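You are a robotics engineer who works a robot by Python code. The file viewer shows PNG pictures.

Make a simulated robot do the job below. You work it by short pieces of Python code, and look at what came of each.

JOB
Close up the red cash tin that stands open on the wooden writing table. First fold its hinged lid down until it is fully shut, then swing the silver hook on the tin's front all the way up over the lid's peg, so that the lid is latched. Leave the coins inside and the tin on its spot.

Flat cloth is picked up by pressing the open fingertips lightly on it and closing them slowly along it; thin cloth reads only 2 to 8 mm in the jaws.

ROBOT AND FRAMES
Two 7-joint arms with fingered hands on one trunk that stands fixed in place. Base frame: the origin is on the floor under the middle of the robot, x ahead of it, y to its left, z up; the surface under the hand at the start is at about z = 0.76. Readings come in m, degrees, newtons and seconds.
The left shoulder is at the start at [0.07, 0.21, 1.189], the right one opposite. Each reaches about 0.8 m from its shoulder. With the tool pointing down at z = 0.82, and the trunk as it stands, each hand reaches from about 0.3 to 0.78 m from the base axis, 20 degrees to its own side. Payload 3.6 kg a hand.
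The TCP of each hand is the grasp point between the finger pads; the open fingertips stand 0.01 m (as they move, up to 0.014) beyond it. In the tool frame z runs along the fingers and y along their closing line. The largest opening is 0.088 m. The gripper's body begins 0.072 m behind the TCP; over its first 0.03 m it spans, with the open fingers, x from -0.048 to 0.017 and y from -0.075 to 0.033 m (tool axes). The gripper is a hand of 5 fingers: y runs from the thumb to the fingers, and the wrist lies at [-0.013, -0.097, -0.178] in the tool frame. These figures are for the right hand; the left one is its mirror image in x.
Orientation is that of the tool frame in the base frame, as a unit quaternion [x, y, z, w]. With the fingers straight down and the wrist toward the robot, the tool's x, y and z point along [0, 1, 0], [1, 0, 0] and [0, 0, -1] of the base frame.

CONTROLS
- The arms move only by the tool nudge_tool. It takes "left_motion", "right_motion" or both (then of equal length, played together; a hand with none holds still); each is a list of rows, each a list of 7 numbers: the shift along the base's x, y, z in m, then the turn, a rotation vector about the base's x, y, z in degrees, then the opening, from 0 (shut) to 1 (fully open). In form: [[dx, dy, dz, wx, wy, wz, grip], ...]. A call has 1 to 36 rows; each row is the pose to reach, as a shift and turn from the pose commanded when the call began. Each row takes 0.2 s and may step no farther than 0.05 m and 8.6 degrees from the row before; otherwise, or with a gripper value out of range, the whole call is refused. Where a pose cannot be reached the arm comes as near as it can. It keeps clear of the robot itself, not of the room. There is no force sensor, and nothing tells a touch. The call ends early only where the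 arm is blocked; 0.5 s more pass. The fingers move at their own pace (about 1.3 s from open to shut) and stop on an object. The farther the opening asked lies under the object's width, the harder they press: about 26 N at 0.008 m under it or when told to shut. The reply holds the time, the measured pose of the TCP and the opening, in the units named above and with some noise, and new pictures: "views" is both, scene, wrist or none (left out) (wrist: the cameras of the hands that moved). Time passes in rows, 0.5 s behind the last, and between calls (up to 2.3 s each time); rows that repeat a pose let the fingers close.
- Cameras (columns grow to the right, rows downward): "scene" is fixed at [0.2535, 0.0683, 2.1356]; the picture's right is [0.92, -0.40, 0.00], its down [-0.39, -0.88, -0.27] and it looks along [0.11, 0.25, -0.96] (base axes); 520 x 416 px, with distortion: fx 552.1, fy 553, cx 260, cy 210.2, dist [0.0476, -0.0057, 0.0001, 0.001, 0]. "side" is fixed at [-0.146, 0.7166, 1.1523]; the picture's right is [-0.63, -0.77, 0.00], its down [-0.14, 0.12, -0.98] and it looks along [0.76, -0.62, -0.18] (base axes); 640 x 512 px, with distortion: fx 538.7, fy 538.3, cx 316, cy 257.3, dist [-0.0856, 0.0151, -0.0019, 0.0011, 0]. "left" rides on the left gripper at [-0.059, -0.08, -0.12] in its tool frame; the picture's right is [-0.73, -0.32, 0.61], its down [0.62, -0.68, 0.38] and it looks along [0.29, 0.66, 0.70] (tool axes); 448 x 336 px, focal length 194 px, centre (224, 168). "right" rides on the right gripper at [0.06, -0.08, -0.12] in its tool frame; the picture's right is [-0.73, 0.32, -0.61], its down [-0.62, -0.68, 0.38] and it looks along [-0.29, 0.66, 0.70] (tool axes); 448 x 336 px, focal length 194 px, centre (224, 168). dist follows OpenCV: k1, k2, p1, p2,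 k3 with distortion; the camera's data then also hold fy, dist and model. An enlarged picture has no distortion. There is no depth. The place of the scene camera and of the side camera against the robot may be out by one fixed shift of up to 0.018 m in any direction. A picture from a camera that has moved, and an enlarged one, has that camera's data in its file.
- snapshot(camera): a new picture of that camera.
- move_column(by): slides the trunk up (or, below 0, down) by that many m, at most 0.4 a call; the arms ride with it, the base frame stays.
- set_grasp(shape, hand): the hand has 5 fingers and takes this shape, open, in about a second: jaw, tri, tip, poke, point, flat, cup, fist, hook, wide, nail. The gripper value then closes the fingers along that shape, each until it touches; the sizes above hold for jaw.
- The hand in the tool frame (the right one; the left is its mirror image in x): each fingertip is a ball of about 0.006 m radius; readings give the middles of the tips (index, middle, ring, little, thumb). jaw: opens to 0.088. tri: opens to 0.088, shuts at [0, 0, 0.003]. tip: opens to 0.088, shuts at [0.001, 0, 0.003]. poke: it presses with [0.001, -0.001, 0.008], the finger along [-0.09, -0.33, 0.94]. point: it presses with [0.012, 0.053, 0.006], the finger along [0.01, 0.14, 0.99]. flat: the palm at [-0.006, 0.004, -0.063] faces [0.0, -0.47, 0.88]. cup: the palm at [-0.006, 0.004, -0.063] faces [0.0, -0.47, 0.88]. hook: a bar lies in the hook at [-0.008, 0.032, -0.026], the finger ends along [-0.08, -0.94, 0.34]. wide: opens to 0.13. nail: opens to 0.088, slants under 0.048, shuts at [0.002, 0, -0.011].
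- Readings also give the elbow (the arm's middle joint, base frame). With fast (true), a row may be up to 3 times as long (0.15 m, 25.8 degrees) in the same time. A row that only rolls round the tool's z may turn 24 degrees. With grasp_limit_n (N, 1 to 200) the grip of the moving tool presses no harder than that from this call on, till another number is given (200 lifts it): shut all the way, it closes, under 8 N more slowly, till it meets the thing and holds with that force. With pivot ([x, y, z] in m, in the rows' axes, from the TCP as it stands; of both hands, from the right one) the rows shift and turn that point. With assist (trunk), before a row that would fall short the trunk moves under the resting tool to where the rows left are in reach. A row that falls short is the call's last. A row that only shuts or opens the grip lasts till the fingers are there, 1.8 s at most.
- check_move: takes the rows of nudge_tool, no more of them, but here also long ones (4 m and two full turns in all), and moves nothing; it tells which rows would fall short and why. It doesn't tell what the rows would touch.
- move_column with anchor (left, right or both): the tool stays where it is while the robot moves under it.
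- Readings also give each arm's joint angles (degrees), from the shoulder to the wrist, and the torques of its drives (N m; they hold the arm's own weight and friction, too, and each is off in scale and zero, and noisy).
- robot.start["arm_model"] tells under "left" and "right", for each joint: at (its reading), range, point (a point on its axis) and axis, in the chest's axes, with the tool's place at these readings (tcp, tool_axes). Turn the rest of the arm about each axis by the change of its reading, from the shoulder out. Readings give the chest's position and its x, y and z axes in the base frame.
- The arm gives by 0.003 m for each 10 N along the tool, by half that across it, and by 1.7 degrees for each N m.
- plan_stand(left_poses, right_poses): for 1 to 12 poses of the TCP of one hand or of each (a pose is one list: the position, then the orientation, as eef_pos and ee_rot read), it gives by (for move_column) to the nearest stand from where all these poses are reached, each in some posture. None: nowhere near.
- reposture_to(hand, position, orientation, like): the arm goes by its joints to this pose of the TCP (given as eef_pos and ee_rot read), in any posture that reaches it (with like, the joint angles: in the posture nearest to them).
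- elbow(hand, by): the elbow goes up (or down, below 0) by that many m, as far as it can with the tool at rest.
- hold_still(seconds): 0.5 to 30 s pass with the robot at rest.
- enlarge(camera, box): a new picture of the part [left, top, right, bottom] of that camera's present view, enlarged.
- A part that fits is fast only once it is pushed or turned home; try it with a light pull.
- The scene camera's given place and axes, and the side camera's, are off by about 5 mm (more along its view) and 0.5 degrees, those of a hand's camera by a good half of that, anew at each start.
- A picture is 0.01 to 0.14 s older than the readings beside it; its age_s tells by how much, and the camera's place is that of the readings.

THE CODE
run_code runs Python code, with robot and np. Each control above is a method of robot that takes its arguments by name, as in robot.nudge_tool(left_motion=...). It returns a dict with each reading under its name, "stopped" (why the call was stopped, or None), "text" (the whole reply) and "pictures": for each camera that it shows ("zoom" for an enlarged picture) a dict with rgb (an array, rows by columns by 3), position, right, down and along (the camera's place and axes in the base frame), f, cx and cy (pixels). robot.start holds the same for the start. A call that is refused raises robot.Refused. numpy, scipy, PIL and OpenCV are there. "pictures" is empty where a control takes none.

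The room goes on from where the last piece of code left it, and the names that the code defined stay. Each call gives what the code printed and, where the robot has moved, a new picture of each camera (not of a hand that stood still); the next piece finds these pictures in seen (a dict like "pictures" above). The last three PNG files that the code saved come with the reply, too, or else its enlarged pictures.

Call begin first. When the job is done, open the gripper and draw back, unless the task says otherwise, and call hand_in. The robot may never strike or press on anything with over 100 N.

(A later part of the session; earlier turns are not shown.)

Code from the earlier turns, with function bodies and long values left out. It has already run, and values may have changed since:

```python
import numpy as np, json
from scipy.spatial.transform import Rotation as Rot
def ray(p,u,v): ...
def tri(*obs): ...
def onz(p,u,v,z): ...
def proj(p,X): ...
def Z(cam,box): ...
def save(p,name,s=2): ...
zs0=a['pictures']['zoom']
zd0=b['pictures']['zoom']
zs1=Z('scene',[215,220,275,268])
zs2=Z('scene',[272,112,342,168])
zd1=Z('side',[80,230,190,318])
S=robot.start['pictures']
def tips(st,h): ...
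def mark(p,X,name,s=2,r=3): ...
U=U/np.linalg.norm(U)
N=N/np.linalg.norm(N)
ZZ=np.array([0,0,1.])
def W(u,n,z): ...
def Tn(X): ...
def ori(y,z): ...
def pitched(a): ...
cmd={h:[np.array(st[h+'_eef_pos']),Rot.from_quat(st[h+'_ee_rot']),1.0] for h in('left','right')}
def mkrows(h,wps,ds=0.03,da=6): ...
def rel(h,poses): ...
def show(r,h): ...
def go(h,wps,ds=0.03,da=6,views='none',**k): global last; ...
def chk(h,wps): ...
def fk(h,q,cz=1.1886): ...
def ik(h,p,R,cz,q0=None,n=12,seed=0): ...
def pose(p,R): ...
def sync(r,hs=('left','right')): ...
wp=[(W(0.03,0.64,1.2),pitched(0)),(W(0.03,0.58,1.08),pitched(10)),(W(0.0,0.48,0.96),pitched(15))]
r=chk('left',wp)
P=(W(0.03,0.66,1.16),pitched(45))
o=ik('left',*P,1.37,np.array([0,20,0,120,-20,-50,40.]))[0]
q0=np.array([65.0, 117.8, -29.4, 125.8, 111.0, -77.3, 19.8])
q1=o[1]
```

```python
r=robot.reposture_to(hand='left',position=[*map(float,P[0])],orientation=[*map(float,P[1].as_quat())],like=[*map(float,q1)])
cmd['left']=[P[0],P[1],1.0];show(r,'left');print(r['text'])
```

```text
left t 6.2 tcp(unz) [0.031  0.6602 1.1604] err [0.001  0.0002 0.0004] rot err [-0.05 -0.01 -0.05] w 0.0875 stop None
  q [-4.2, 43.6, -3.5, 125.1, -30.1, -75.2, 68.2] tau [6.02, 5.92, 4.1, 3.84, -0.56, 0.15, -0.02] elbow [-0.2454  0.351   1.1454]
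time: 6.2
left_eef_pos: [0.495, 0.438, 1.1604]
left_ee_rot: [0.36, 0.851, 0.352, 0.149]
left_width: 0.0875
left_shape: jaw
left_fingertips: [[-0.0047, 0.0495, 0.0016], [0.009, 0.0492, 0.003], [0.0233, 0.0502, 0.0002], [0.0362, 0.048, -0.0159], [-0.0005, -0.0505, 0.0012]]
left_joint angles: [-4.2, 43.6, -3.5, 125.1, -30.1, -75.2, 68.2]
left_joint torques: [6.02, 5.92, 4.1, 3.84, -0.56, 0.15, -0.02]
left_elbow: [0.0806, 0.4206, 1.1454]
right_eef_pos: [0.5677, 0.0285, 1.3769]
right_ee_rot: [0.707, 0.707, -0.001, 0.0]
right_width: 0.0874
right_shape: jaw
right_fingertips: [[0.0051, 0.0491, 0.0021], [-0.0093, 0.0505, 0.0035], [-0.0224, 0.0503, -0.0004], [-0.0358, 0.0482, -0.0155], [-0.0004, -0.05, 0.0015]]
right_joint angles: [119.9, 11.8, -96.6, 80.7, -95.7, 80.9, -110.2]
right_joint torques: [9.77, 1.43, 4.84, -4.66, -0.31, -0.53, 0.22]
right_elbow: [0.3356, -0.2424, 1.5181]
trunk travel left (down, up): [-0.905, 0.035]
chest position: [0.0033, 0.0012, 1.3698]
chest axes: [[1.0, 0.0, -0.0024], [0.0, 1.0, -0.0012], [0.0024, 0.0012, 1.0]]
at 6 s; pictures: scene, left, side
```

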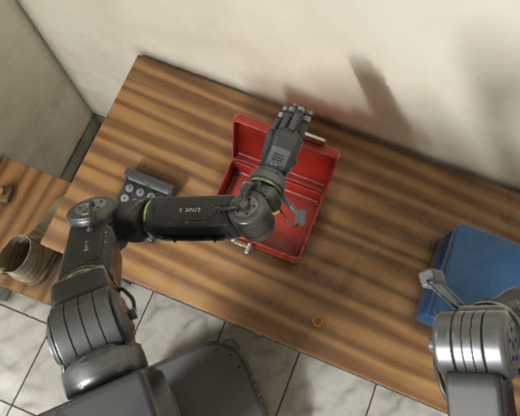

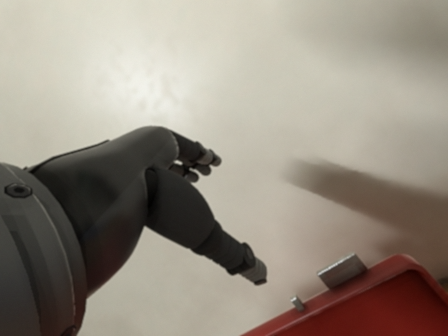

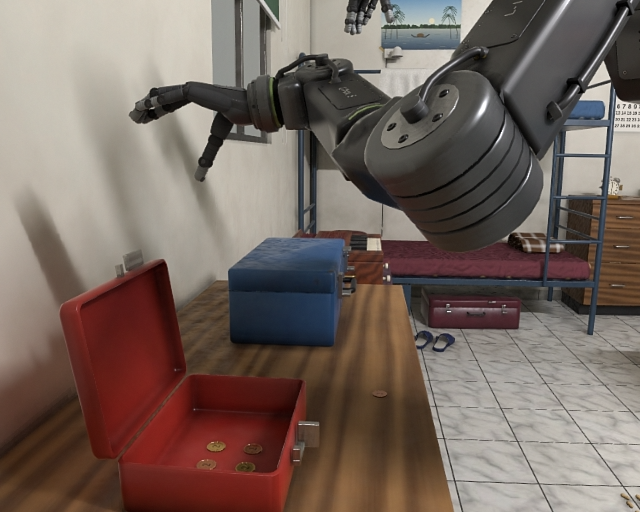

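```python
la=Z('left',[280,230,420,335])
wp=[(W(0.03,0.61,1.03),pitched(40))]
chk('left',wp+[(W(0.0,0.50,0.93),pitched(35)),(W(-0.02,0.45,0.87),pitched(40))])
r=go('left',wp)
lb=Z('left',[280,100,440,220])
```

```text
every row is in reach
left fingertips at the last pose, as now bent (base frame): [[0.34, 0.352, 0.9], [0.331, 0.363, 0.9], [0.32, 0.371, 0.902], [0.303, 0.372, 0.913], [0.282, 0.302, 0.837]]
left t 7.8 tcp(unz) [0.0298 0.6097 1.0313] err [-0.0002 -0.0003  0.0013] rot err [ 0.16 -0.07  0.03] w 0.0875 stop None
  q [-15.0, 27.5, -5.0, 116.6, -46.8, -62.9, 75.5] tau [4.85, 3.56, 2.31, 4.61, -0.62, 0.22, 0.07] elbow [-0.2326  0.2666  1.0973]
at 8 s; pictures: scene, left, side, 022_zoom.png, 025_zoom.png
```

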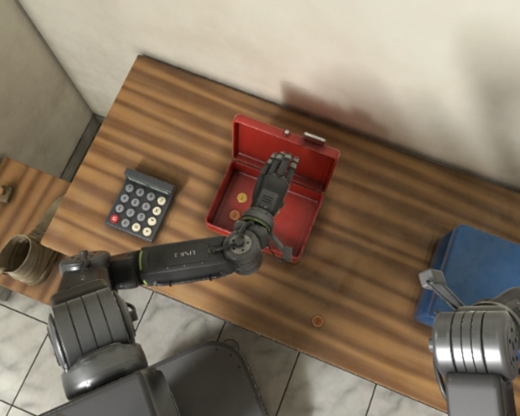

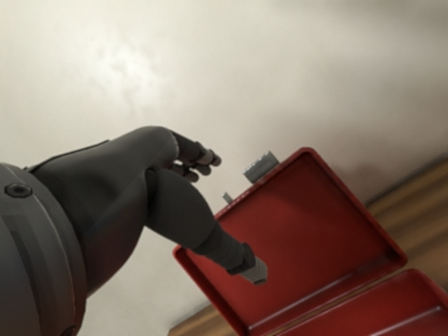

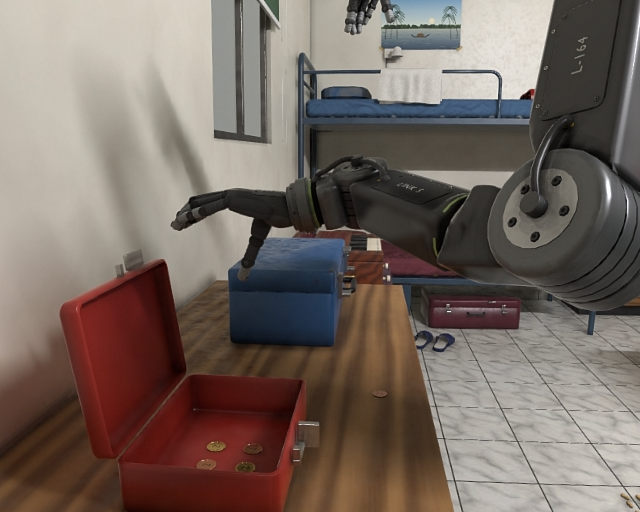

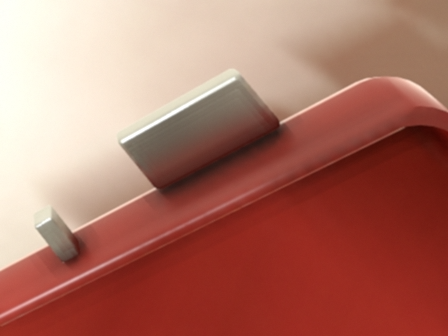

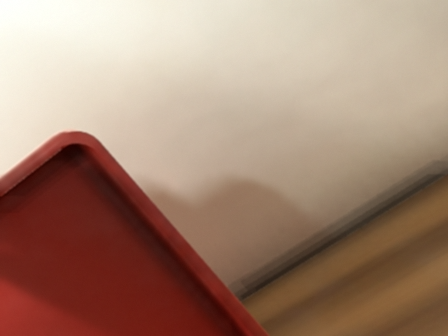

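```python
lb=Z('left',[210,135,320,218]);Lb=robot.snapshot(camera='left')['pictures']['left']
r=go('left',[(W(0.0,0.50,0.95),pitched(35)),(W(-0.02,0.44,0.89),pitched(30))],views='wrist')
Lc=r['pictures']['left']
print(proj(Lc,W(-0.01,0.49,0.81)))
u,v=proj(Lc,W(-0.02,0.49,0.81))[0]
lc=Z('left',[int(u-50),int(min(v-38,260)),int(min(u+50,448)),int(min(v+38,336))])
```

```text
left t 10.6 tcp(unz) [-0.0192  0.4395  0.8905] err [ 0.0008 -0.0005  0.0005] rot err [-0.08  0.06  0.02] w 0.0875 stop None
  q [-37.0, 17.8, -13.9, 111.5, -68.0, -59.6, 98.8] tau [-0.67, 1.6, 0.86, 4.31, -0.44, -0.1, 0.02] elbow [-0.2714  0.1466  1.1168]
[[284.7098 217.301 ]]
at 11 s; pictures: scene, left, side, 027_zoom.png, 030_zoom.png
```

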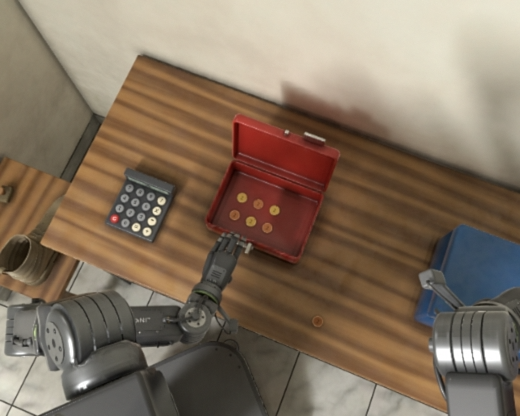

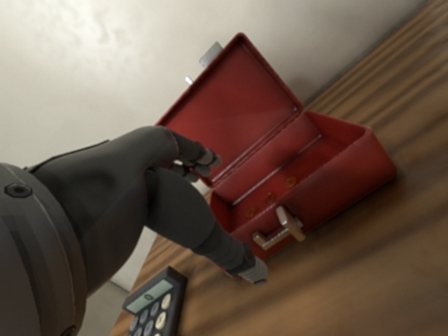

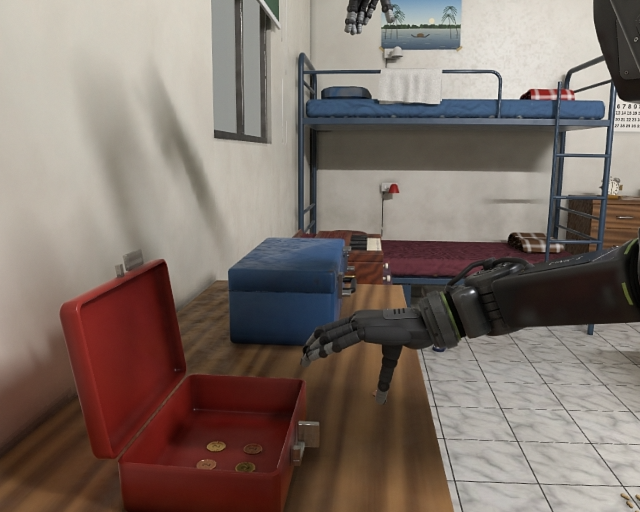

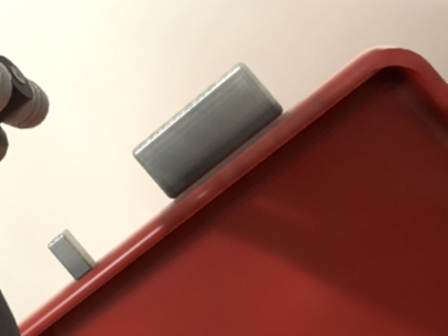

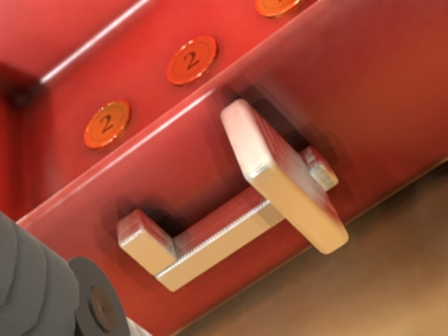

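```python
r=go('left',[(W(-0.11,0.47,0.88),pitched(25))],views='wrist')
Ld=r['pictures']['left']
def ZA(cam,p,X,w=100):
    H,Wd=p['rgb'].shape[:2];h=w*H/Wd
    u,v=proj(p,X)[0];l=int(np.clip(u-w/2,0,Wd-w));t=int(np.clip(v-h/2,0,H-h))
    return Z(cam,[l,t,int(l+w),int(t+h)])
ld=ZA('left',Ld,W(-0.025,0.49,0.81),110)
save(lc,'lc.png',2);save(ld,'ld.png',2);save(Ld,'Ld.png',2)
```

```text
left t 11.9 tcp(unz) [-0.111   0.4697  0.8805] err [-0.001  -0.0003  0.0005] rot err [-0.16 -0.06  0.12] w 0.0875 stop None
  q [-46.6, 28.7, -3.7, 111.9, -56.1, -51.9, 104.8] tau [-2.84, 3.21, 2.28, 4.21, -0.45, -0.16, 0.04] elbow [-0.3278  0.1696  1.1613]
at 12 s; pictures: scene, left, side, lc.png, ld.png, Ld.png
```

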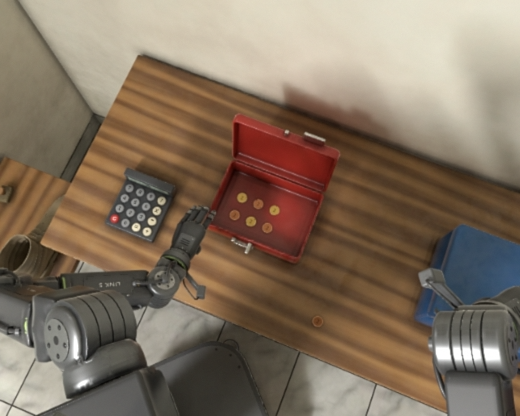

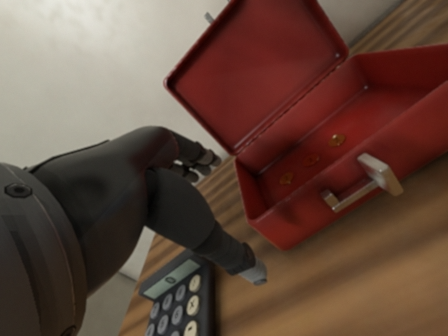

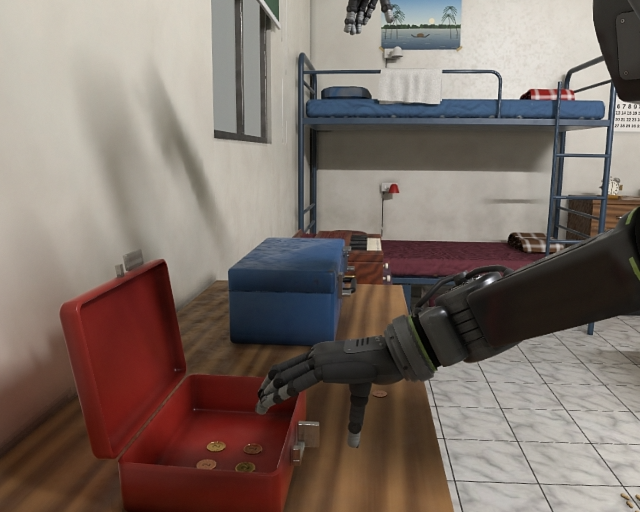

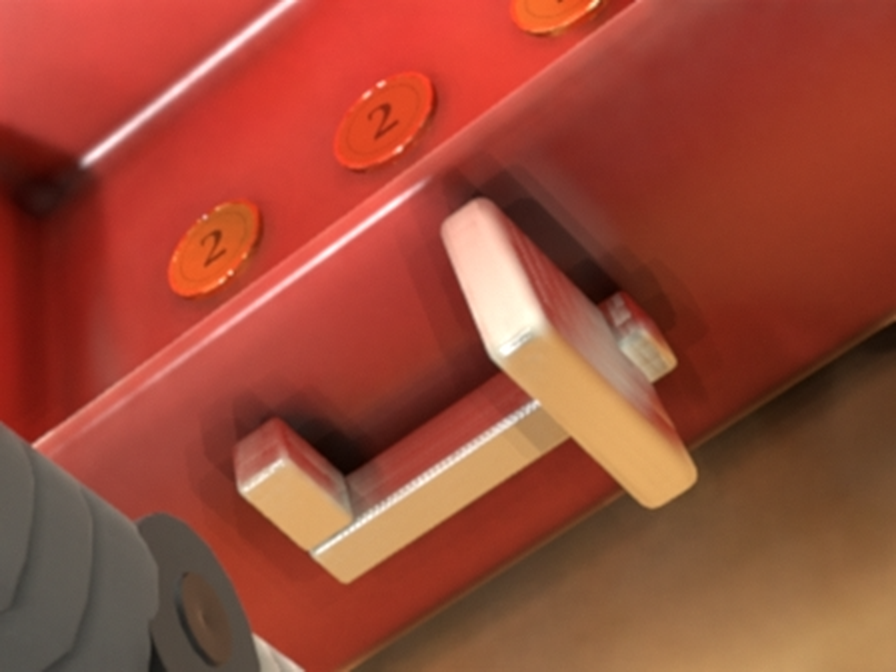

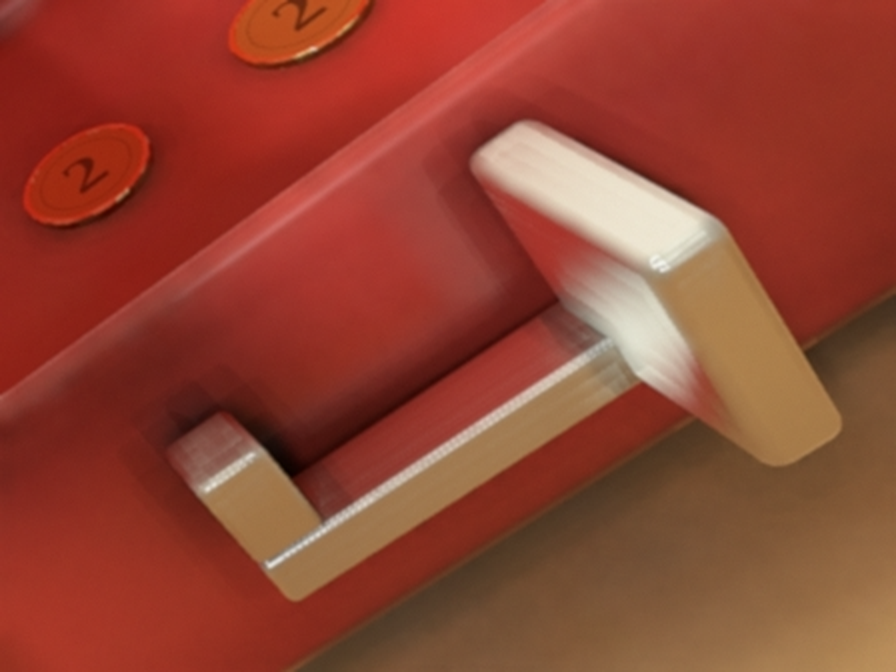

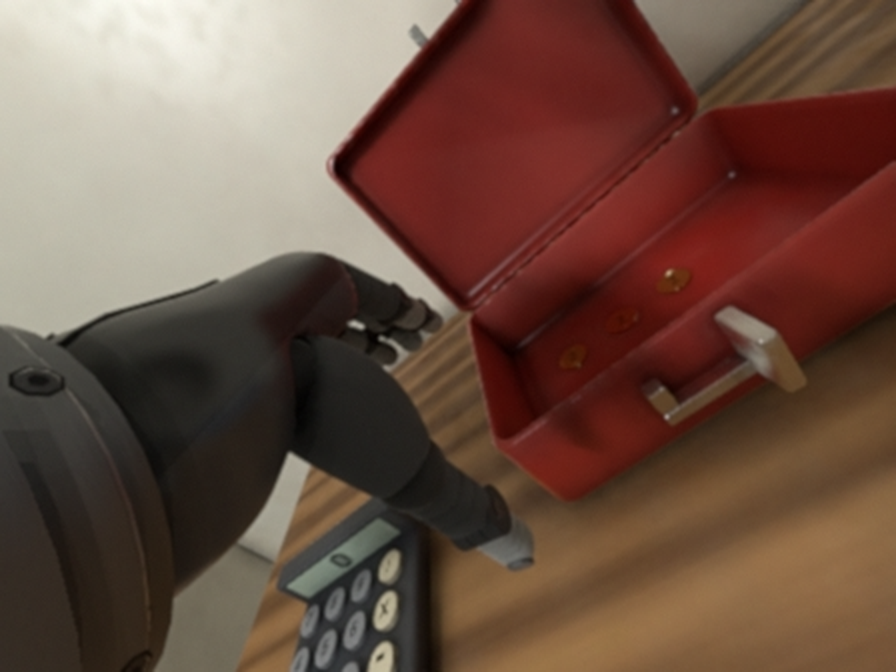

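```python
def T2(name,*obs):
    X,e=tri(*obs);print(name,Tn(X),e);return X
h=lambda p,u,v,s=2:(p,(u+.5)/s-.5,(v+.5)/s-.5)
T2('wing front top L',h(lc,497,362),h(ld,650,275))
T2('wing front top R',h(lc,545,325),h(ld,724,228))
T2('wing front bot L',h(lc,650,512),h(ld,772,471))
T2('wing front bot R',h(lc,701,478),h(ld,847,430))
T2('wing back top L',h(lc,438,224),h(ld,466,160))
T2('wing back top R',h(lc,484,194),h(ld,528,116))
T2('arm end bot front',h(lc,345,585),h(ld,296,603))
T2('arm end top front',h(lc,311,553),h(ld,266,566))
T2('nose top front L',h(lc,240,490),h(ld,200,492))
T2('nose top front R',h(lc,286,458),h(ld,258,452))
T2('nose top back R',h(lc,275,416),h(ld,222,409))
T2('coin1',h(lc,215,248),h(ld,87,175))
T2('tab top L in',(la,120,141),(lb,133,153))
T2('tab top R in',(la,239,79),(lb,242,62))
T2('tab bot L in',(la,158,189),(lb,172,199))
T2('tab bot R in',(la,281,124),(lb,284,110))
T2('peg top',(la,43,222),(lb,56,240))
T2('peg bot',(la,70,260),(lb,86,275))
T2('FL rim',h(Ld,503,446),(S['left'],336,278))
T2('FR rim',(Lc,370,128),(S['left'],349,173))
T2('BR rim',h(Ld,712,110),(Lc,305,112),(S['left'],280,170),(Lb,412,270))
T2('BL rim',h(Ld,472,318),(S['left'],263,252))
T2('FL bottom',h(Ld,570,500),(S['left'],340,279))
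def T3(name,*obs):
    X,e=tri(*obs);print(name,'fixed',Tn(X),e)
T3('wing top outer',(zs1,271,283),(zd0,356,183))
T3('wing top inner',(zs1,303,206),(zd0,273,180))
T3('tab top L',(zs2,248,158),(zd1,266,148))
T3('tab top R',(zs2,394,210),(zd1,354,114))
T3('FL rim',(zs0,113,284),(zd0,178,395))
T3('FR rim',(zs0,324,371),(zd0,297,5))
T3('BR rim',(zs0,383,218),(S['side'],188,376))
```

```text
wing front top L [-0.0117  0.4716  0.8206] [0.0015, 0.0015]
wing front top R [-0.0046  0.4717  0.8207] [0.0013, 0.0013]
wing front bot L [-0.0118  0.4718  0.7895] [0.0014, 0.0014]
wing front bot R [-0.0044  0.4719  0.7894] [0.0012, 0.0012]
wing back top L [-0.0121  0.4969  0.8218] [0.0011, 0.0011]
wing back top R [-0.0049  0.4971  0.8216] [0.0012, 0.0012]
arm end bot front [-0.0548  0.4876  0.79  ] [0.0013, 0.0013]
arm end top front [-0.0546  0.4876  0.7976] [0.0013, 0.0013]
nose top front L [-0.0547  0.4878  0.8123] [0.0012, 0.0012]
nose top front R [-0.0473  0.4889  0.8115] [0.0012, 0.0012]
nose top back R [-0.0471  0.4959  0.8126] [0.0013, 0.0013]
coin1 [-0.0416  0.5148  0.8315] [0.0048, 0.0048]
tab top L in [0.0264 0.7257 1.0208] [0.0004, 0.0004]
tab top R in [0.0729 0.7239 1.0217] [0.0008, 0.0008]
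tab bot L in [0.0263 0.7228 1.0008] [0.0005, 0.0005]
tab bot R in [0.0733 0.7238 1.0009] [0.0004, 0.0004]
peg top [-0.0116  0.7147  1.0166] [0.0008, 0.0008]
peg bot [-0.012   0.7125  1.0013] [0.0013, 0.0013]
FL rim [-0.1231  0.4967  0.8321] [0.0003, 0.0003]
FR rim [0.1095 0.5009 0.8313] [0.0014, 0.0014]
BR rim [0.108  0.6759 0.8254] [0.0032, 0.0013, 0.0024, 0.0008]
BL rim [-0.1287  0.6692  0.8261] [0.0, 0.0]
FL bottom [-0.1256  0.5003  0.7694] [0.0014, 0.0014]
wing top outer fixed [-0.0022  0.4606  0.8254] [0.0002, 0.0002]
wing top inner fixed [-0.0024  0.4851  0.8248] [0.0009, 0.0009]
tab top L fixed [0.035  0.7175 1.0268] [0.0012, 0.0012]
tab top R fixed [0.0804 0.7175 1.0272] [0.0007, 0.0007]
FL rim fixed [-0.1201  0.4926  0.8281] [0.0003, 0.0003]
FR rim fixed [0.1186 0.4924 0.8278] [0.0026, 0.0026]
BR rim fixed [0.117  0.67   0.8272] [0.002, 0.002]
at 12 s; pictures: none, as the robot has not moved
```

```python
HN,HZ=0.678,0.824
def lidpt(th,rad,off,u=0.056):
    t=np.radians(th)  # opening angle; rad along the lid, off above the rim plane
    return W(u,HN-rad*np.cos(t)+off*np.sin(t),HZ+rad*np.sin(t)+off*np.cos(t))
print(Tn(lidpt(99,0.2034,0.02)),Tn(lidpt(0,0.2034,0.02)))
pit=lambda th: np.interp(th,[0,30,60,80,99],[50,42,28,12,0])
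up=[(W(-0.05,0.50,0.96),pitched(25)),(W(0.03,0.62,1.08),pitched(15),0.4),(W(0.056,0.73,1.09),pitched(0))]
arc=[(lidpt(th,0.198,0.02),pitched(pit(th))) for th in (99,90,80,70,60,45,30,15,0)]
r=chk('left',up+arc)
```

```text
[0.056  0.7296 1.0218] [0.056  0.4746 0.844 ]
every row is in reach
left fingertips at the last pose, as now bent (base frame): [[0.41, 0.314, 0.88], [0.402, 0.325, 0.88], [0.39, 0.333, 0.882], [0.371, 0.333, 0.891], [0.361, 0.272, 0.805]]
at 12 s; pictures: scene, side
```

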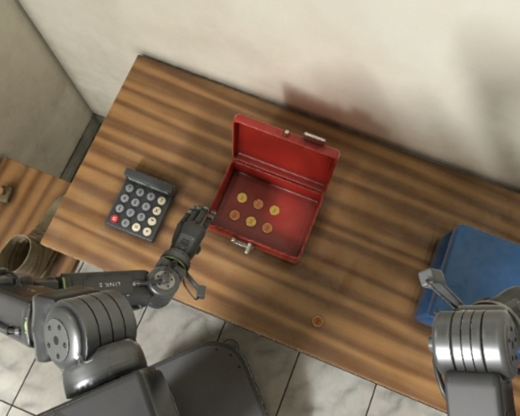

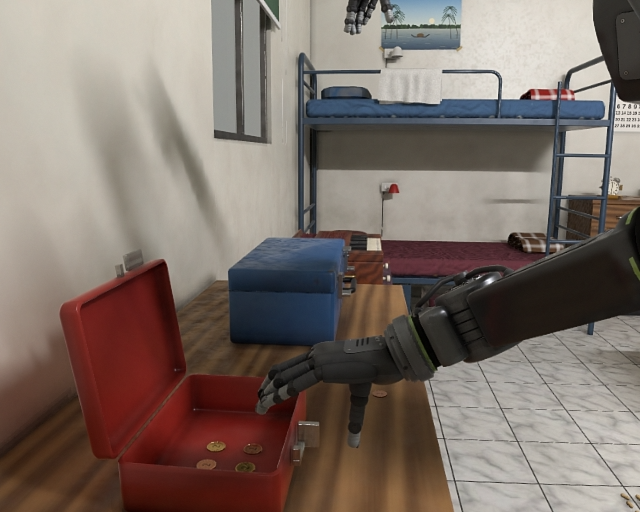

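```python
r=go('left',[(W(-0.10,0.47,0.95),pitched(25))]+up[1:]+[(W(0.056,0.729,1.05),pitched(0),0.35)])
print(r['left_fingertips'],Tn(tips(r,'left')))
Z('side',[70,190,200,294]);Z('left',[190,130,330,235])
```

```text
left t 15.8 tcp(unz) [0.0573 0.7296 1.0502] err [0.0013 0.0006 0.0002] rot err [-0.32 -0.13  0.02] w 0.0313 stop None
  q [37.9, -1.7, 41.4, 86.0, -26.4, -76.1, -1.2] tau [13.25, 2.6, -3.11, 4.73, 0.12, 0.49, 0.0] elbow [0.0336 0.3508 1.139 ]
[[-0.0053, 0.0207, 0.0036], [0.0096, 0.0216, 0.0035], [0.0229, 0.022, 0.0002], [0.0363, 0.0223, -0.0095], [0.0003, -0.0217, 0.002]] [[0.0626 0.7503 1.0465]
 [0.0477 0.7512 1.0466]
 [0.0344 0.7516 1.0498]
 [0.021  0.752  1.0595]
 [0.057  0.7079 1.0483]]
at 16 s; pictures: scene, left, side, 038_zoom.png, 039_zoom.png
```

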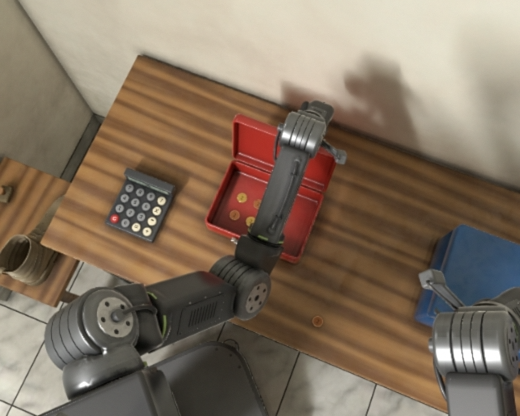

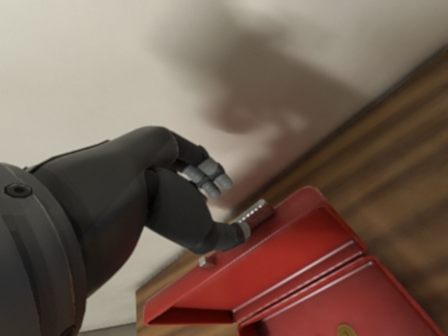

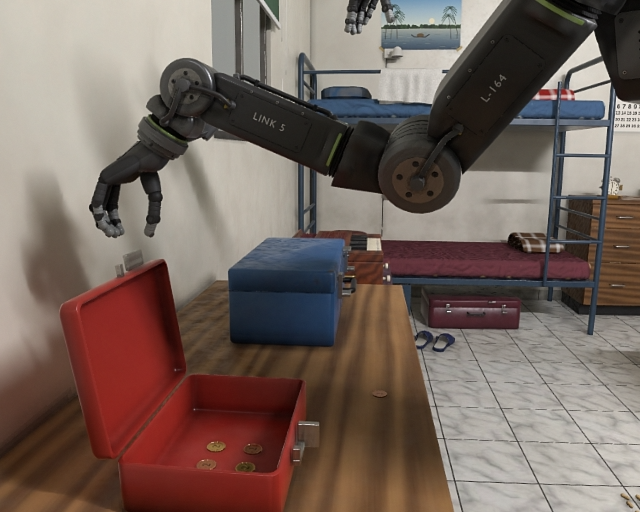

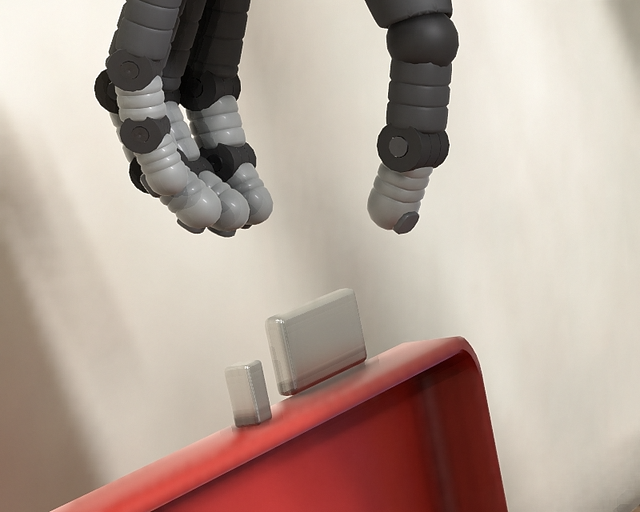

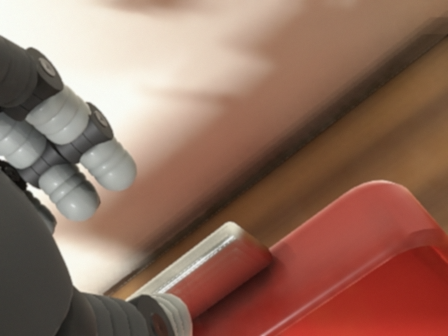

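```python
r=go('left',[(W(0.055,0.7275,1.0145),pitched(0),0.35),(W(0.055,0.7275,1.0145),pitched(0),0.16)],ds=0.012,grasp_limit_n=6)
print(r['left_fingertips'],Tn(tips(r,'left')))
Z('side',[70,200,200,304]);Z('left',[190,130,330,235])
```

```text
left t 18.0 tcp(unz) [0.0553 0.7273 1.0151] err [ 0.0003 -0.0002  0.0006] rot err [-0.21 -0.09  0.02] w 0.0153 stop None
  q [35.3, -1.9, 42.2, 82.9, -25.3, -70.8, 0.2] tau [13.3, 2.17, -2.94, 4.65, 0.1, 0.42, 0.0] elbow [0.0287 0.3428 1.1294]
[[-0.0044, 0.0133, 0.0036], [0.0083, 0.0126, 0.0029], [0.0231, 0.0144, -0.0002], [0.0357, 0.0149, -0.0098], [0.0002, -0.0119, 0.0017]] [[0.0597 0.7406 1.0115]
 [0.047  0.7399 1.0121]
 [0.0322 0.7417 1.0152]
 [0.0195 0.7422 1.0248]
 [0.0551 0.7154 1.0134]]
at 18 s; pictures: scene, left, side, 042_zoom.png, 043_zoom.png
```

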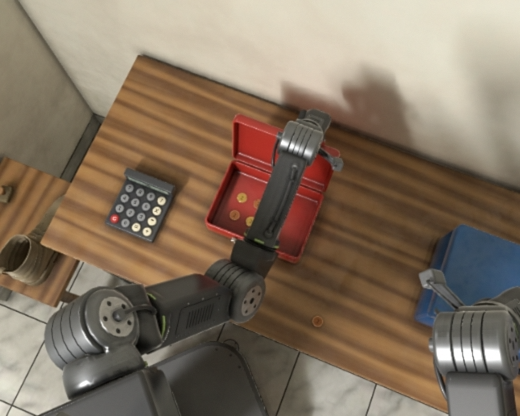

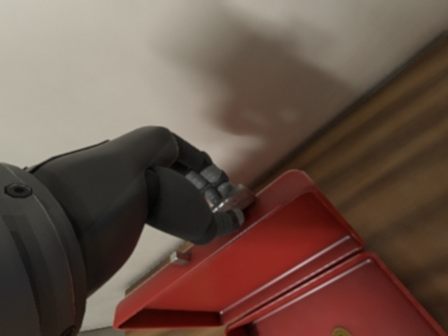

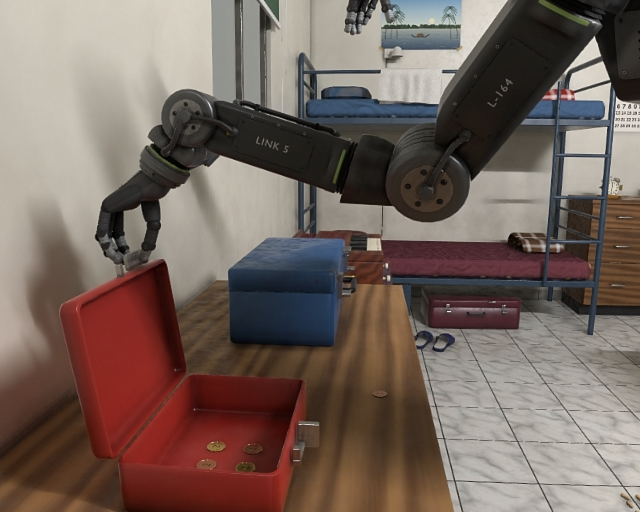

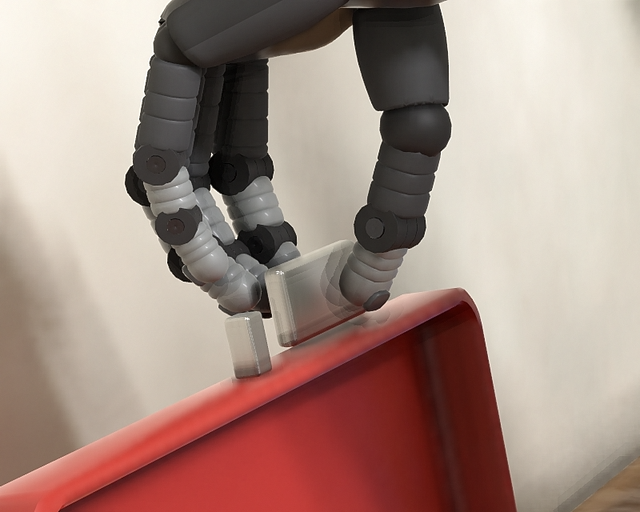

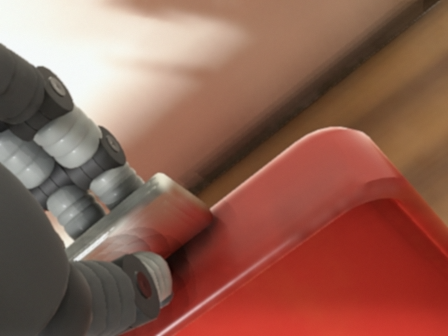

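```python
pit=lambda th: np.interp(th,[0,30,60,80,90,99],[55,46,28,12,5,0])
arc=lambda ths,rad=0.196,off=0.019:[(lidpt(th,rad,off,0.055),pitched(pit(th))) for th in ths]
r=go('left',arc(np.arange(97,69,-3)))
print(r['left_fingertips'],Tn(tips(r,'left')))
Z('side',[120,200,280,328]);Z('left',[190,130,330,235])
```

```text
left t 20.6 tcp(unz) [0.0552 0.6282 1.014 ] err [ 0.0002 -0.0006 -0.0007] rot err [-0.06  0.23 -0.3 ] w 0.0154 stop None
  q [2.7, -5.3, 21.2, 112.3, -26.4, -59.1, 22.0] tau [7.02, 0.9, -1.11, 5.33, -0.02, 0.5, -0.02] elbow [-0.0608  0.2141  1.0624]
[[-0.0044, 0.0133, 0.0036], [0.0083, 0.0126, 0.0029], [0.0231, 0.0144, -0.0002], [0.0357, 0.0149, -0.0098], [-0.0007, -0.0134, 0.003]] [[0.0597 0.6419 1.0151]
 [0.047  0.6411 1.0156]
 [0.0322 0.6418 1.0192]
 [0.0196 0.639  1.0284]
 [0.0558 0.6166 1.0066]]
at 21 s; pictures: scene, left, side, 046_zoom.png, 047_zoom.png
```

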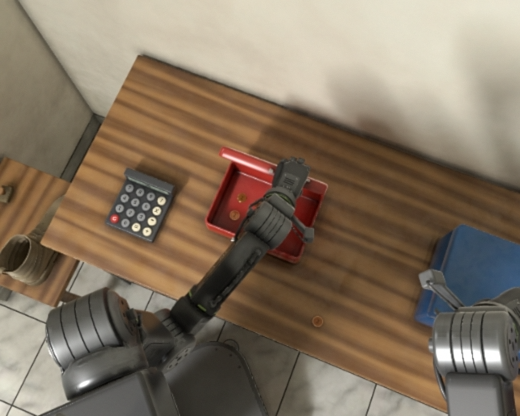

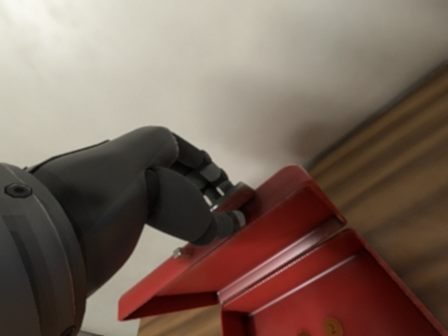

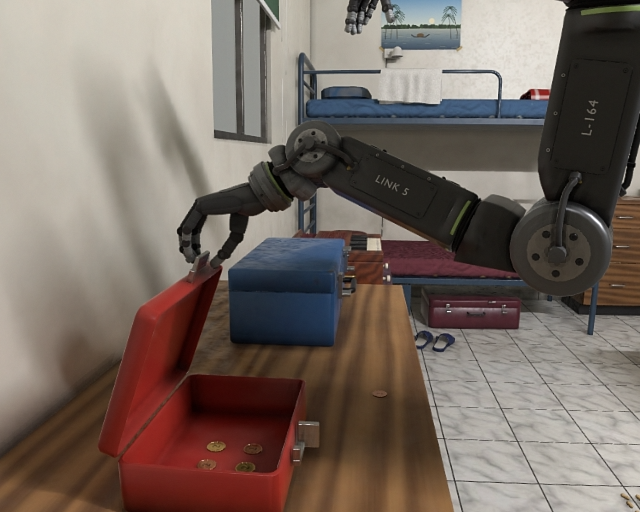

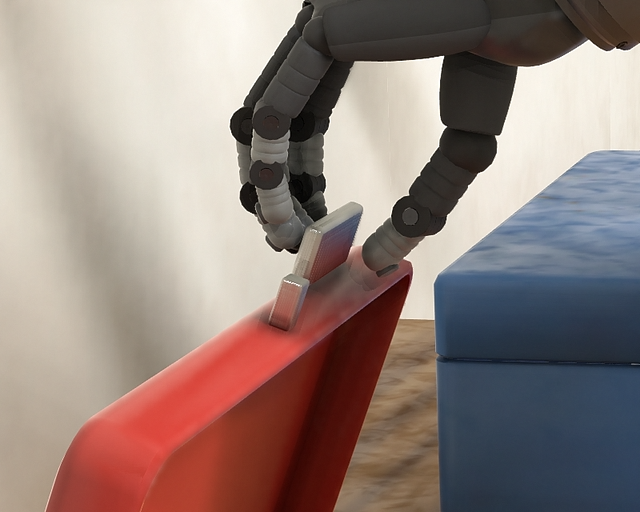

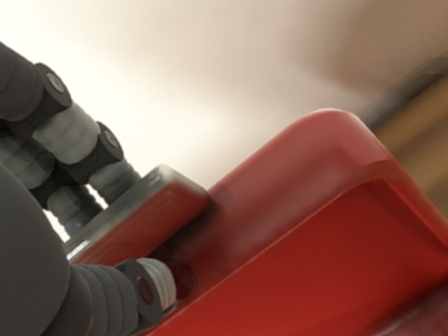

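```python
pit=lambda th: np.interp(th,[0,30,60,80,90,99],[58,50,30,12,5,0])
r=go('left',arc(np.arange(67,34,-3),0.1975))
print(r['left_fingertips'],Tn(tips(r,'left')))
Z('side',[200,240,360,368]);Z('left',[190,130,330,235])
```

```text
left t 23.2 tcp(unz) [0.0559 0.5322 0.9578] err [ 0.0009  0.0005 -0.0002] rot err [-0.13 -0.06  0.04] w 0.0154 stop None
  q [-21.6, -6.4, 3.9, 106.1, -89.4, -38.6, 89.7] tau [2.06, -0.77, -0.59, 5.13, -0.41, -0.04, 0.04] elbow [-0.1379  0.1128  1.0743]
[[-0.0044, 0.0133, 0.0036], [0.0083, 0.0126, 0.0029], [0.0231, 0.0144, -0.0002], [0.0357, 0.0149, -0.0098], [0.0001, -0.0142, 0.0016]] [[0.0603 0.5442 0.9647]
 [0.0476 0.5432 0.9647]
 [0.0328 0.5422 0.9681]
 [0.0202 0.5358 0.9752]
 [0.0558 0.5234 0.9466]]
at 23 s; pictures: scene, left, side, 050_zoom.png, 051_zoom.png
```

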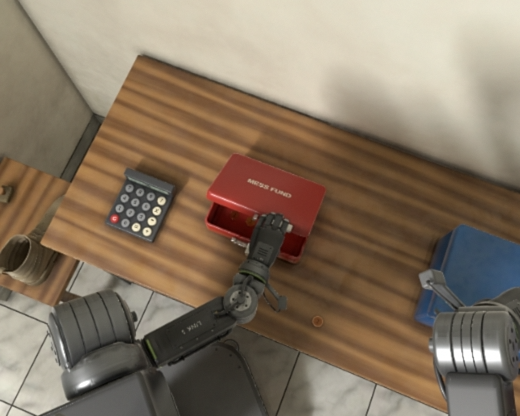

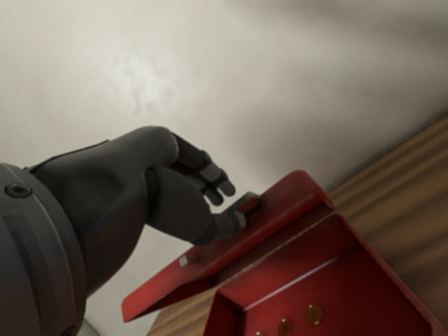

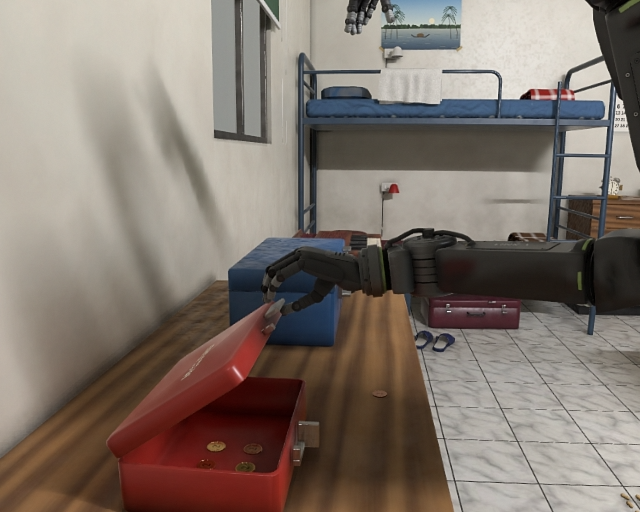

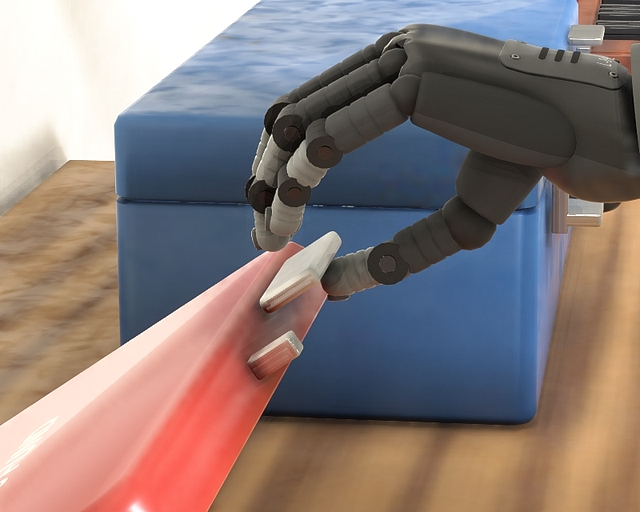

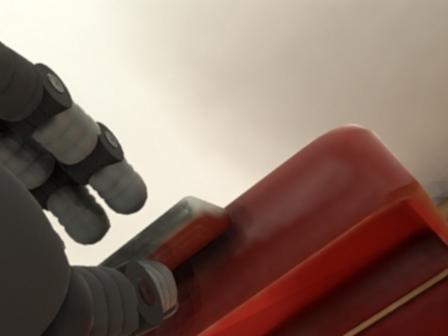

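```python
pit=lambda th: np.interp(th,[0,30,60],[55,50,30])
def thumbpose(th,g,rad=0.1955,off=0.008):
    R=pitched(pit(th));y=-np.interp(g,[0.16,0.35],[0.0135,0.0217])
    return (lidpt(th,rad,off,0.055)-R.apply([0,y,0.002]),R,g)
wp=[thumbpose(33,0.22),thumbpose(31,0.29),thumbpose(29,0.35)]+[thumbpose(t,0.35) for t in np.arange(26,10,-2.5)]
r=go('left',wp)
print(r['left_fingertips'],Tn(tips(r,'left')))
Z('side',[230,330,390,458]);Z('left',[190,130,330,235])
```

```text
left t 25.7 tcp(unz) [0.0549 0.4992 0.8889] err [-0.0001  0.0002  0.0012] rot err [-0.25 -0.15  0.11] w 0.0311 stop None
  q [-17.6, 9.6, -17.7, 84.0, -99.0, -65.3, 118.8] tau [2.17, -0.27, 0.57, 4.8, -0.52, -0.37, -0.01] elbow [-0.1765  0.1774  1.0679]
[[-0.0053, 0.021, 0.003], [0.0087, 0.0207, 0.0023], [0.0229, 0.0219, 0.0003], [0.0361, 0.0227, -0.0095], [-0.0003, -0.0228, 0.0031]] [[0.0601 0.5143 0.9039]
 [0.0461 0.5135 0.904 ]
 [0.0319 0.5126 0.9061]
 [0.0187 0.5052 0.9126]
 [0.0553 0.4879 0.8688]]
at 26 s; pictures: scene, left, side, 054_zoom.png, 055_zoom.png
```

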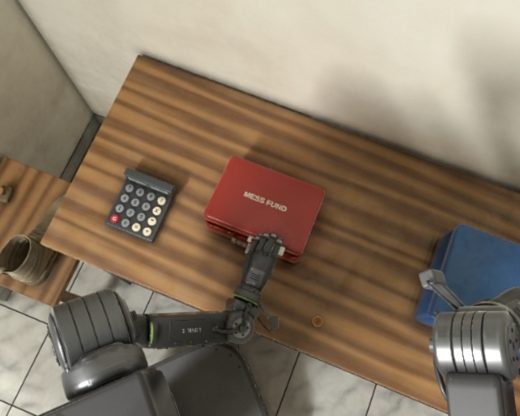

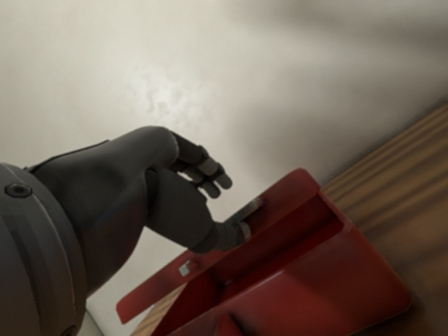

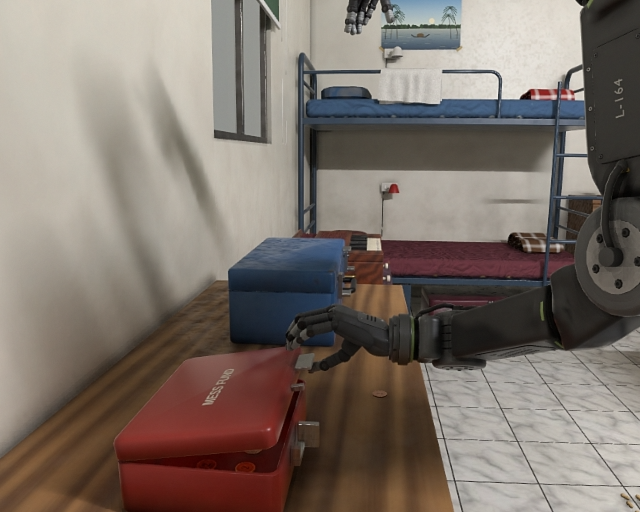

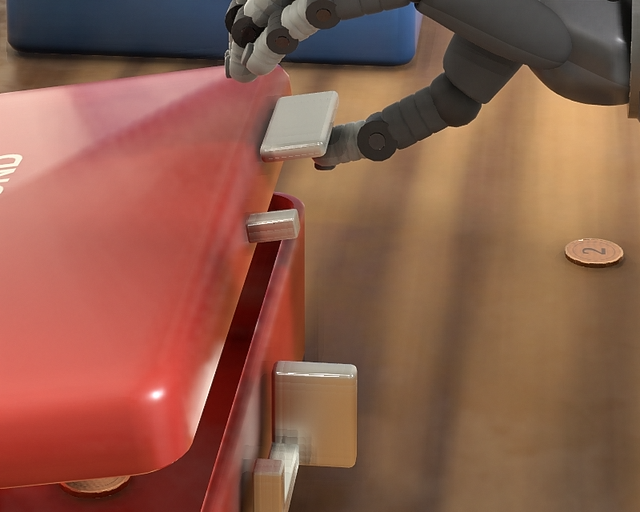

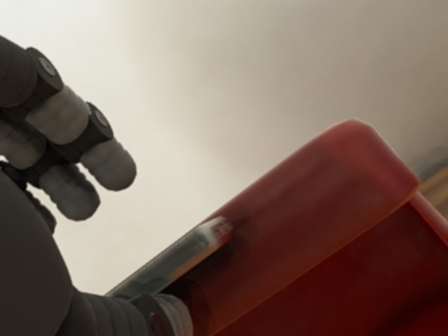

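```python
wp=[thumbpose(t,0.35) for t in (9,7,5,3.5,2,1,0,-1,-1.7)]
r=go('left',wp)
print(r['left_fingertips'],Tn(tips(r,'left')))
Z('side',[230,360,390,488]);Z('left',[150,160,370,325])
```

```text
left t 27.9 tcp(unz) [0.0555 0.4939 0.8451] err [ 0.0005  0.0007 -0.    ] rot err [-0.23  0.08  0.11] w 0.031 stop None
  q [-12.2, 8.2, -20.7, 68.0, -103.8, -70.4, 129.8] tau [2.95, -0.42, 0.23, 3.75, -0.38, -0.5, 0.0] elbow [-0.1548  0.1948  1.0663]
[[-0.0053, 0.021, 0.003], [0.0087, 0.0207, 0.0023], [0.0229, 0.0219, 0.0003], [0.0361, 0.0227, -0.0095], [0.0002, -0.0224, 0.0028]] [[0.0607 0.5085 0.8605]
 [0.0468 0.5077 0.8607]
 [0.0326 0.5067 0.8628]
 [0.0194 0.4992 0.8692]
 [0.0553 0.4833 0.8252]]
at 28 s; pictures: scene, left, side, 058_zoom.png, 059_zoom.png
```

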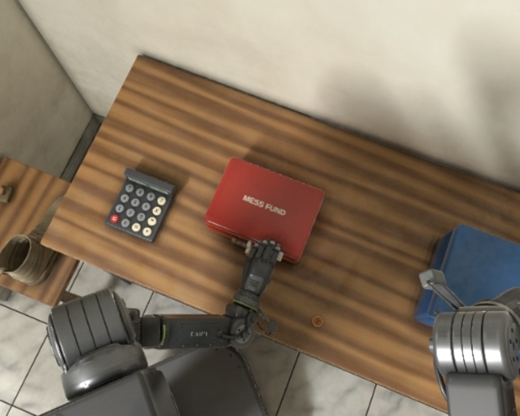

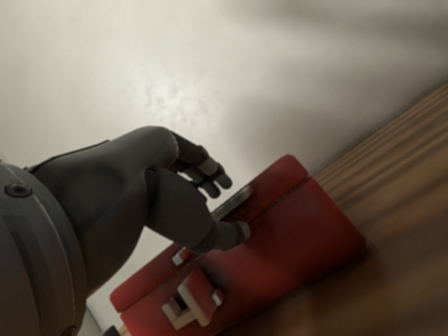

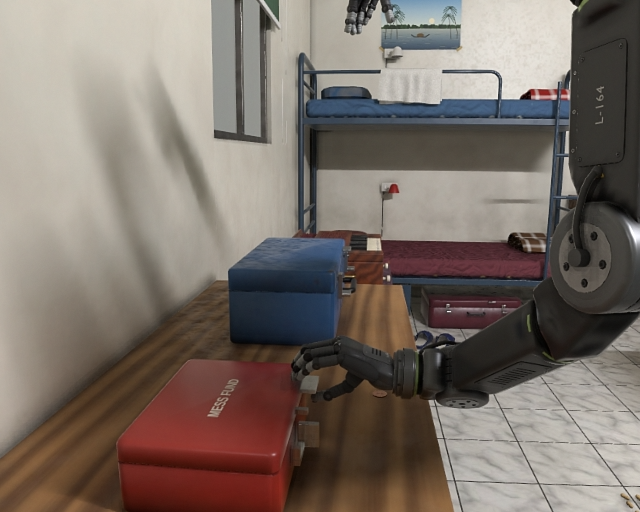

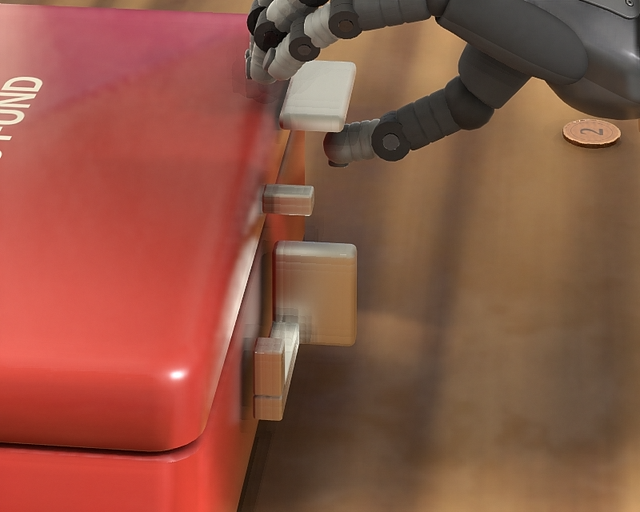

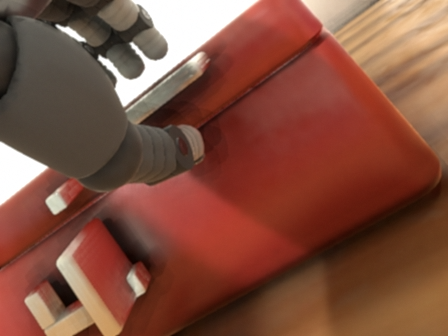

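```python
p,R,g=cmd['left']
r=go('left',[(p-0.05*N,R),(W(-0.02,0.43,0.87),pitched(45)),(W(-0.07,0.44,0.86),pitched(42))],views='wrist')
Le=r['pictures']['left'];le=ZA('left',Le,W(-0.015,0.49,0.82),130)
zc=Z('side',[230,370,390,498])
T3('coin',(S['scene'],318,321),(zd0,608,56))
PIV=W(-0.0083,0.481,0.805)
def twist(phi,a,b=0):
    z=N*np.cos(np.radians(a))-ZZ*np.sin(np.radians(a))
    R0=Rot.from_rotvec(-ZZ*np.radians(b))*ori(U,z)
    return Rot.from_rotvec(N*np.radians(phi))*R0
for hh,cz in (('right',1.1),('right',1.2),('left',1.37),('left',1.25)):
    print(hh,cz)
    sols=ik(hh,PIV,twist(0,25,5),cz,n=8)
    seenq=[]
    for o in sols:
        if o[0]>0.5 or any(np.abs(o[1]-s).max()<40 for s in seenq): continue
        seenq.append(o[1]);q=o[1];print('  0',o)
        for phi in (30,60,90):
            o=ik(hh,PIV,twist(phi,25,5),cz,q)[0];q=o[1]
        print('    90',o)
save(le,'le.png',2);save(zc,'zc.png',1)
```

```text
left t 29.8 tcp(unz) [-0.0696  0.4409  0.8603] err [0.0004 0.0009 0.0003] rot err [ 0.01 -0.22 -0.32] w 0.0311 stop None
  q [-38.2, 18.7, -14.4, 95.8, -90.5, -61.8, 125.0] tau [-2.78, 1.06, 0.71, 3.69, -0.53, -0.56, 0.06] elbow [-0.2761  0.1475  1.122 ]
coin fixed [0.2182 0.382  0.7686] [0.0012, 0.0012]
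right 1.1
right 1.2
left 1.37
  0 (np.float64(0.0), array([  -7.,   48.,  -63.,   79.,   92.,   52., -108.]), array([-0.26,  0.33,  1.15]))
    90 (np.float64(15.95), array([  30.,   40., -120.,   79.,  164.,   78., -172.]), array([-0.15,  0.4 ,  1.15]))
  0 (np.float64(0.0), array([ -25.,   33.,  -24.,   79., -119.,  -31.,   80.]), array([-0.28,  0.24,  1.12]))
    90 (np.float64(0.0), array([-11.,  -2.,  -3.,  75., -57., -63., -83.]), array([-0.11,  0.17,  1.06]))
  0 (np.float64(0.0), array([ 168.,  134.,  127.,   79.,   86.,   47., -108.]), array([-0.27,  0.32,  1.14]))
    90 (np.float64(23.19), array([ 170.,  147.,  124.,   57.,  114.,   54., -172.]), array([-0.23,  0.28,  1.1 ]))
left 1.25
  0 (np.float64(0.0), array([  -7.,   68.,  -66.,  111.,  110.,   58., -124.]), array([-0.3 ,  0.39,  1.11]))
    90 (np.float64(17.76), array([  61.,   57., -147.,  114.,  164.,   81., -172.]), array([-0.18,  0.47,  1.14]))
  0 (np.float64(0.0), array([-43.,  35.,  -5., 112., -87., -17.,  43.]), array([-0.33,  0.21,  1.05]))
    90 (np.float64(0.0), array([ -18.,  -10.,    2.,  106.,  -55.,  -71., -108.]), array([-0.11,  0.11,  0.95]))
  0 (np.float64(0.0), array([ 159.,  115.,  132.,  112.,  107.,   51., -127.]), array([-0.32,  0.36,  1.1 ]))
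    90 (np.float64(25.59), array([ 170.,   99.,  109.,  121.,  145.,   67., -172.]), array([-0.32,  0.4 ,  1.18]))
  0 (np.float64(0.01), array([ -37.,   -3.,   23.,  111.,   84.,  -23., -154.]), array([-0.21,  0.08,  0.99]))
    90 (np.float64(0.0), array([ -18.,  -10.,    2.,  106.,  -55.,  -71., -108.]), array([-0.11,  0.11,  0.95]))
  0 (np.float64(0.01), array([-35.,  -8.,  27., 111., -98.,  28.,  25.]), array([-0.19,  0.07,  0.99]))
    90 (np.float64(17.04), array([ -21.,  -23.,   41.,  104., -164.,   21.,   -5.]), array([-0.09,  0.07,  0.97]))
at 30 s; pictures: scene, left, side, le.png, zc.png
```

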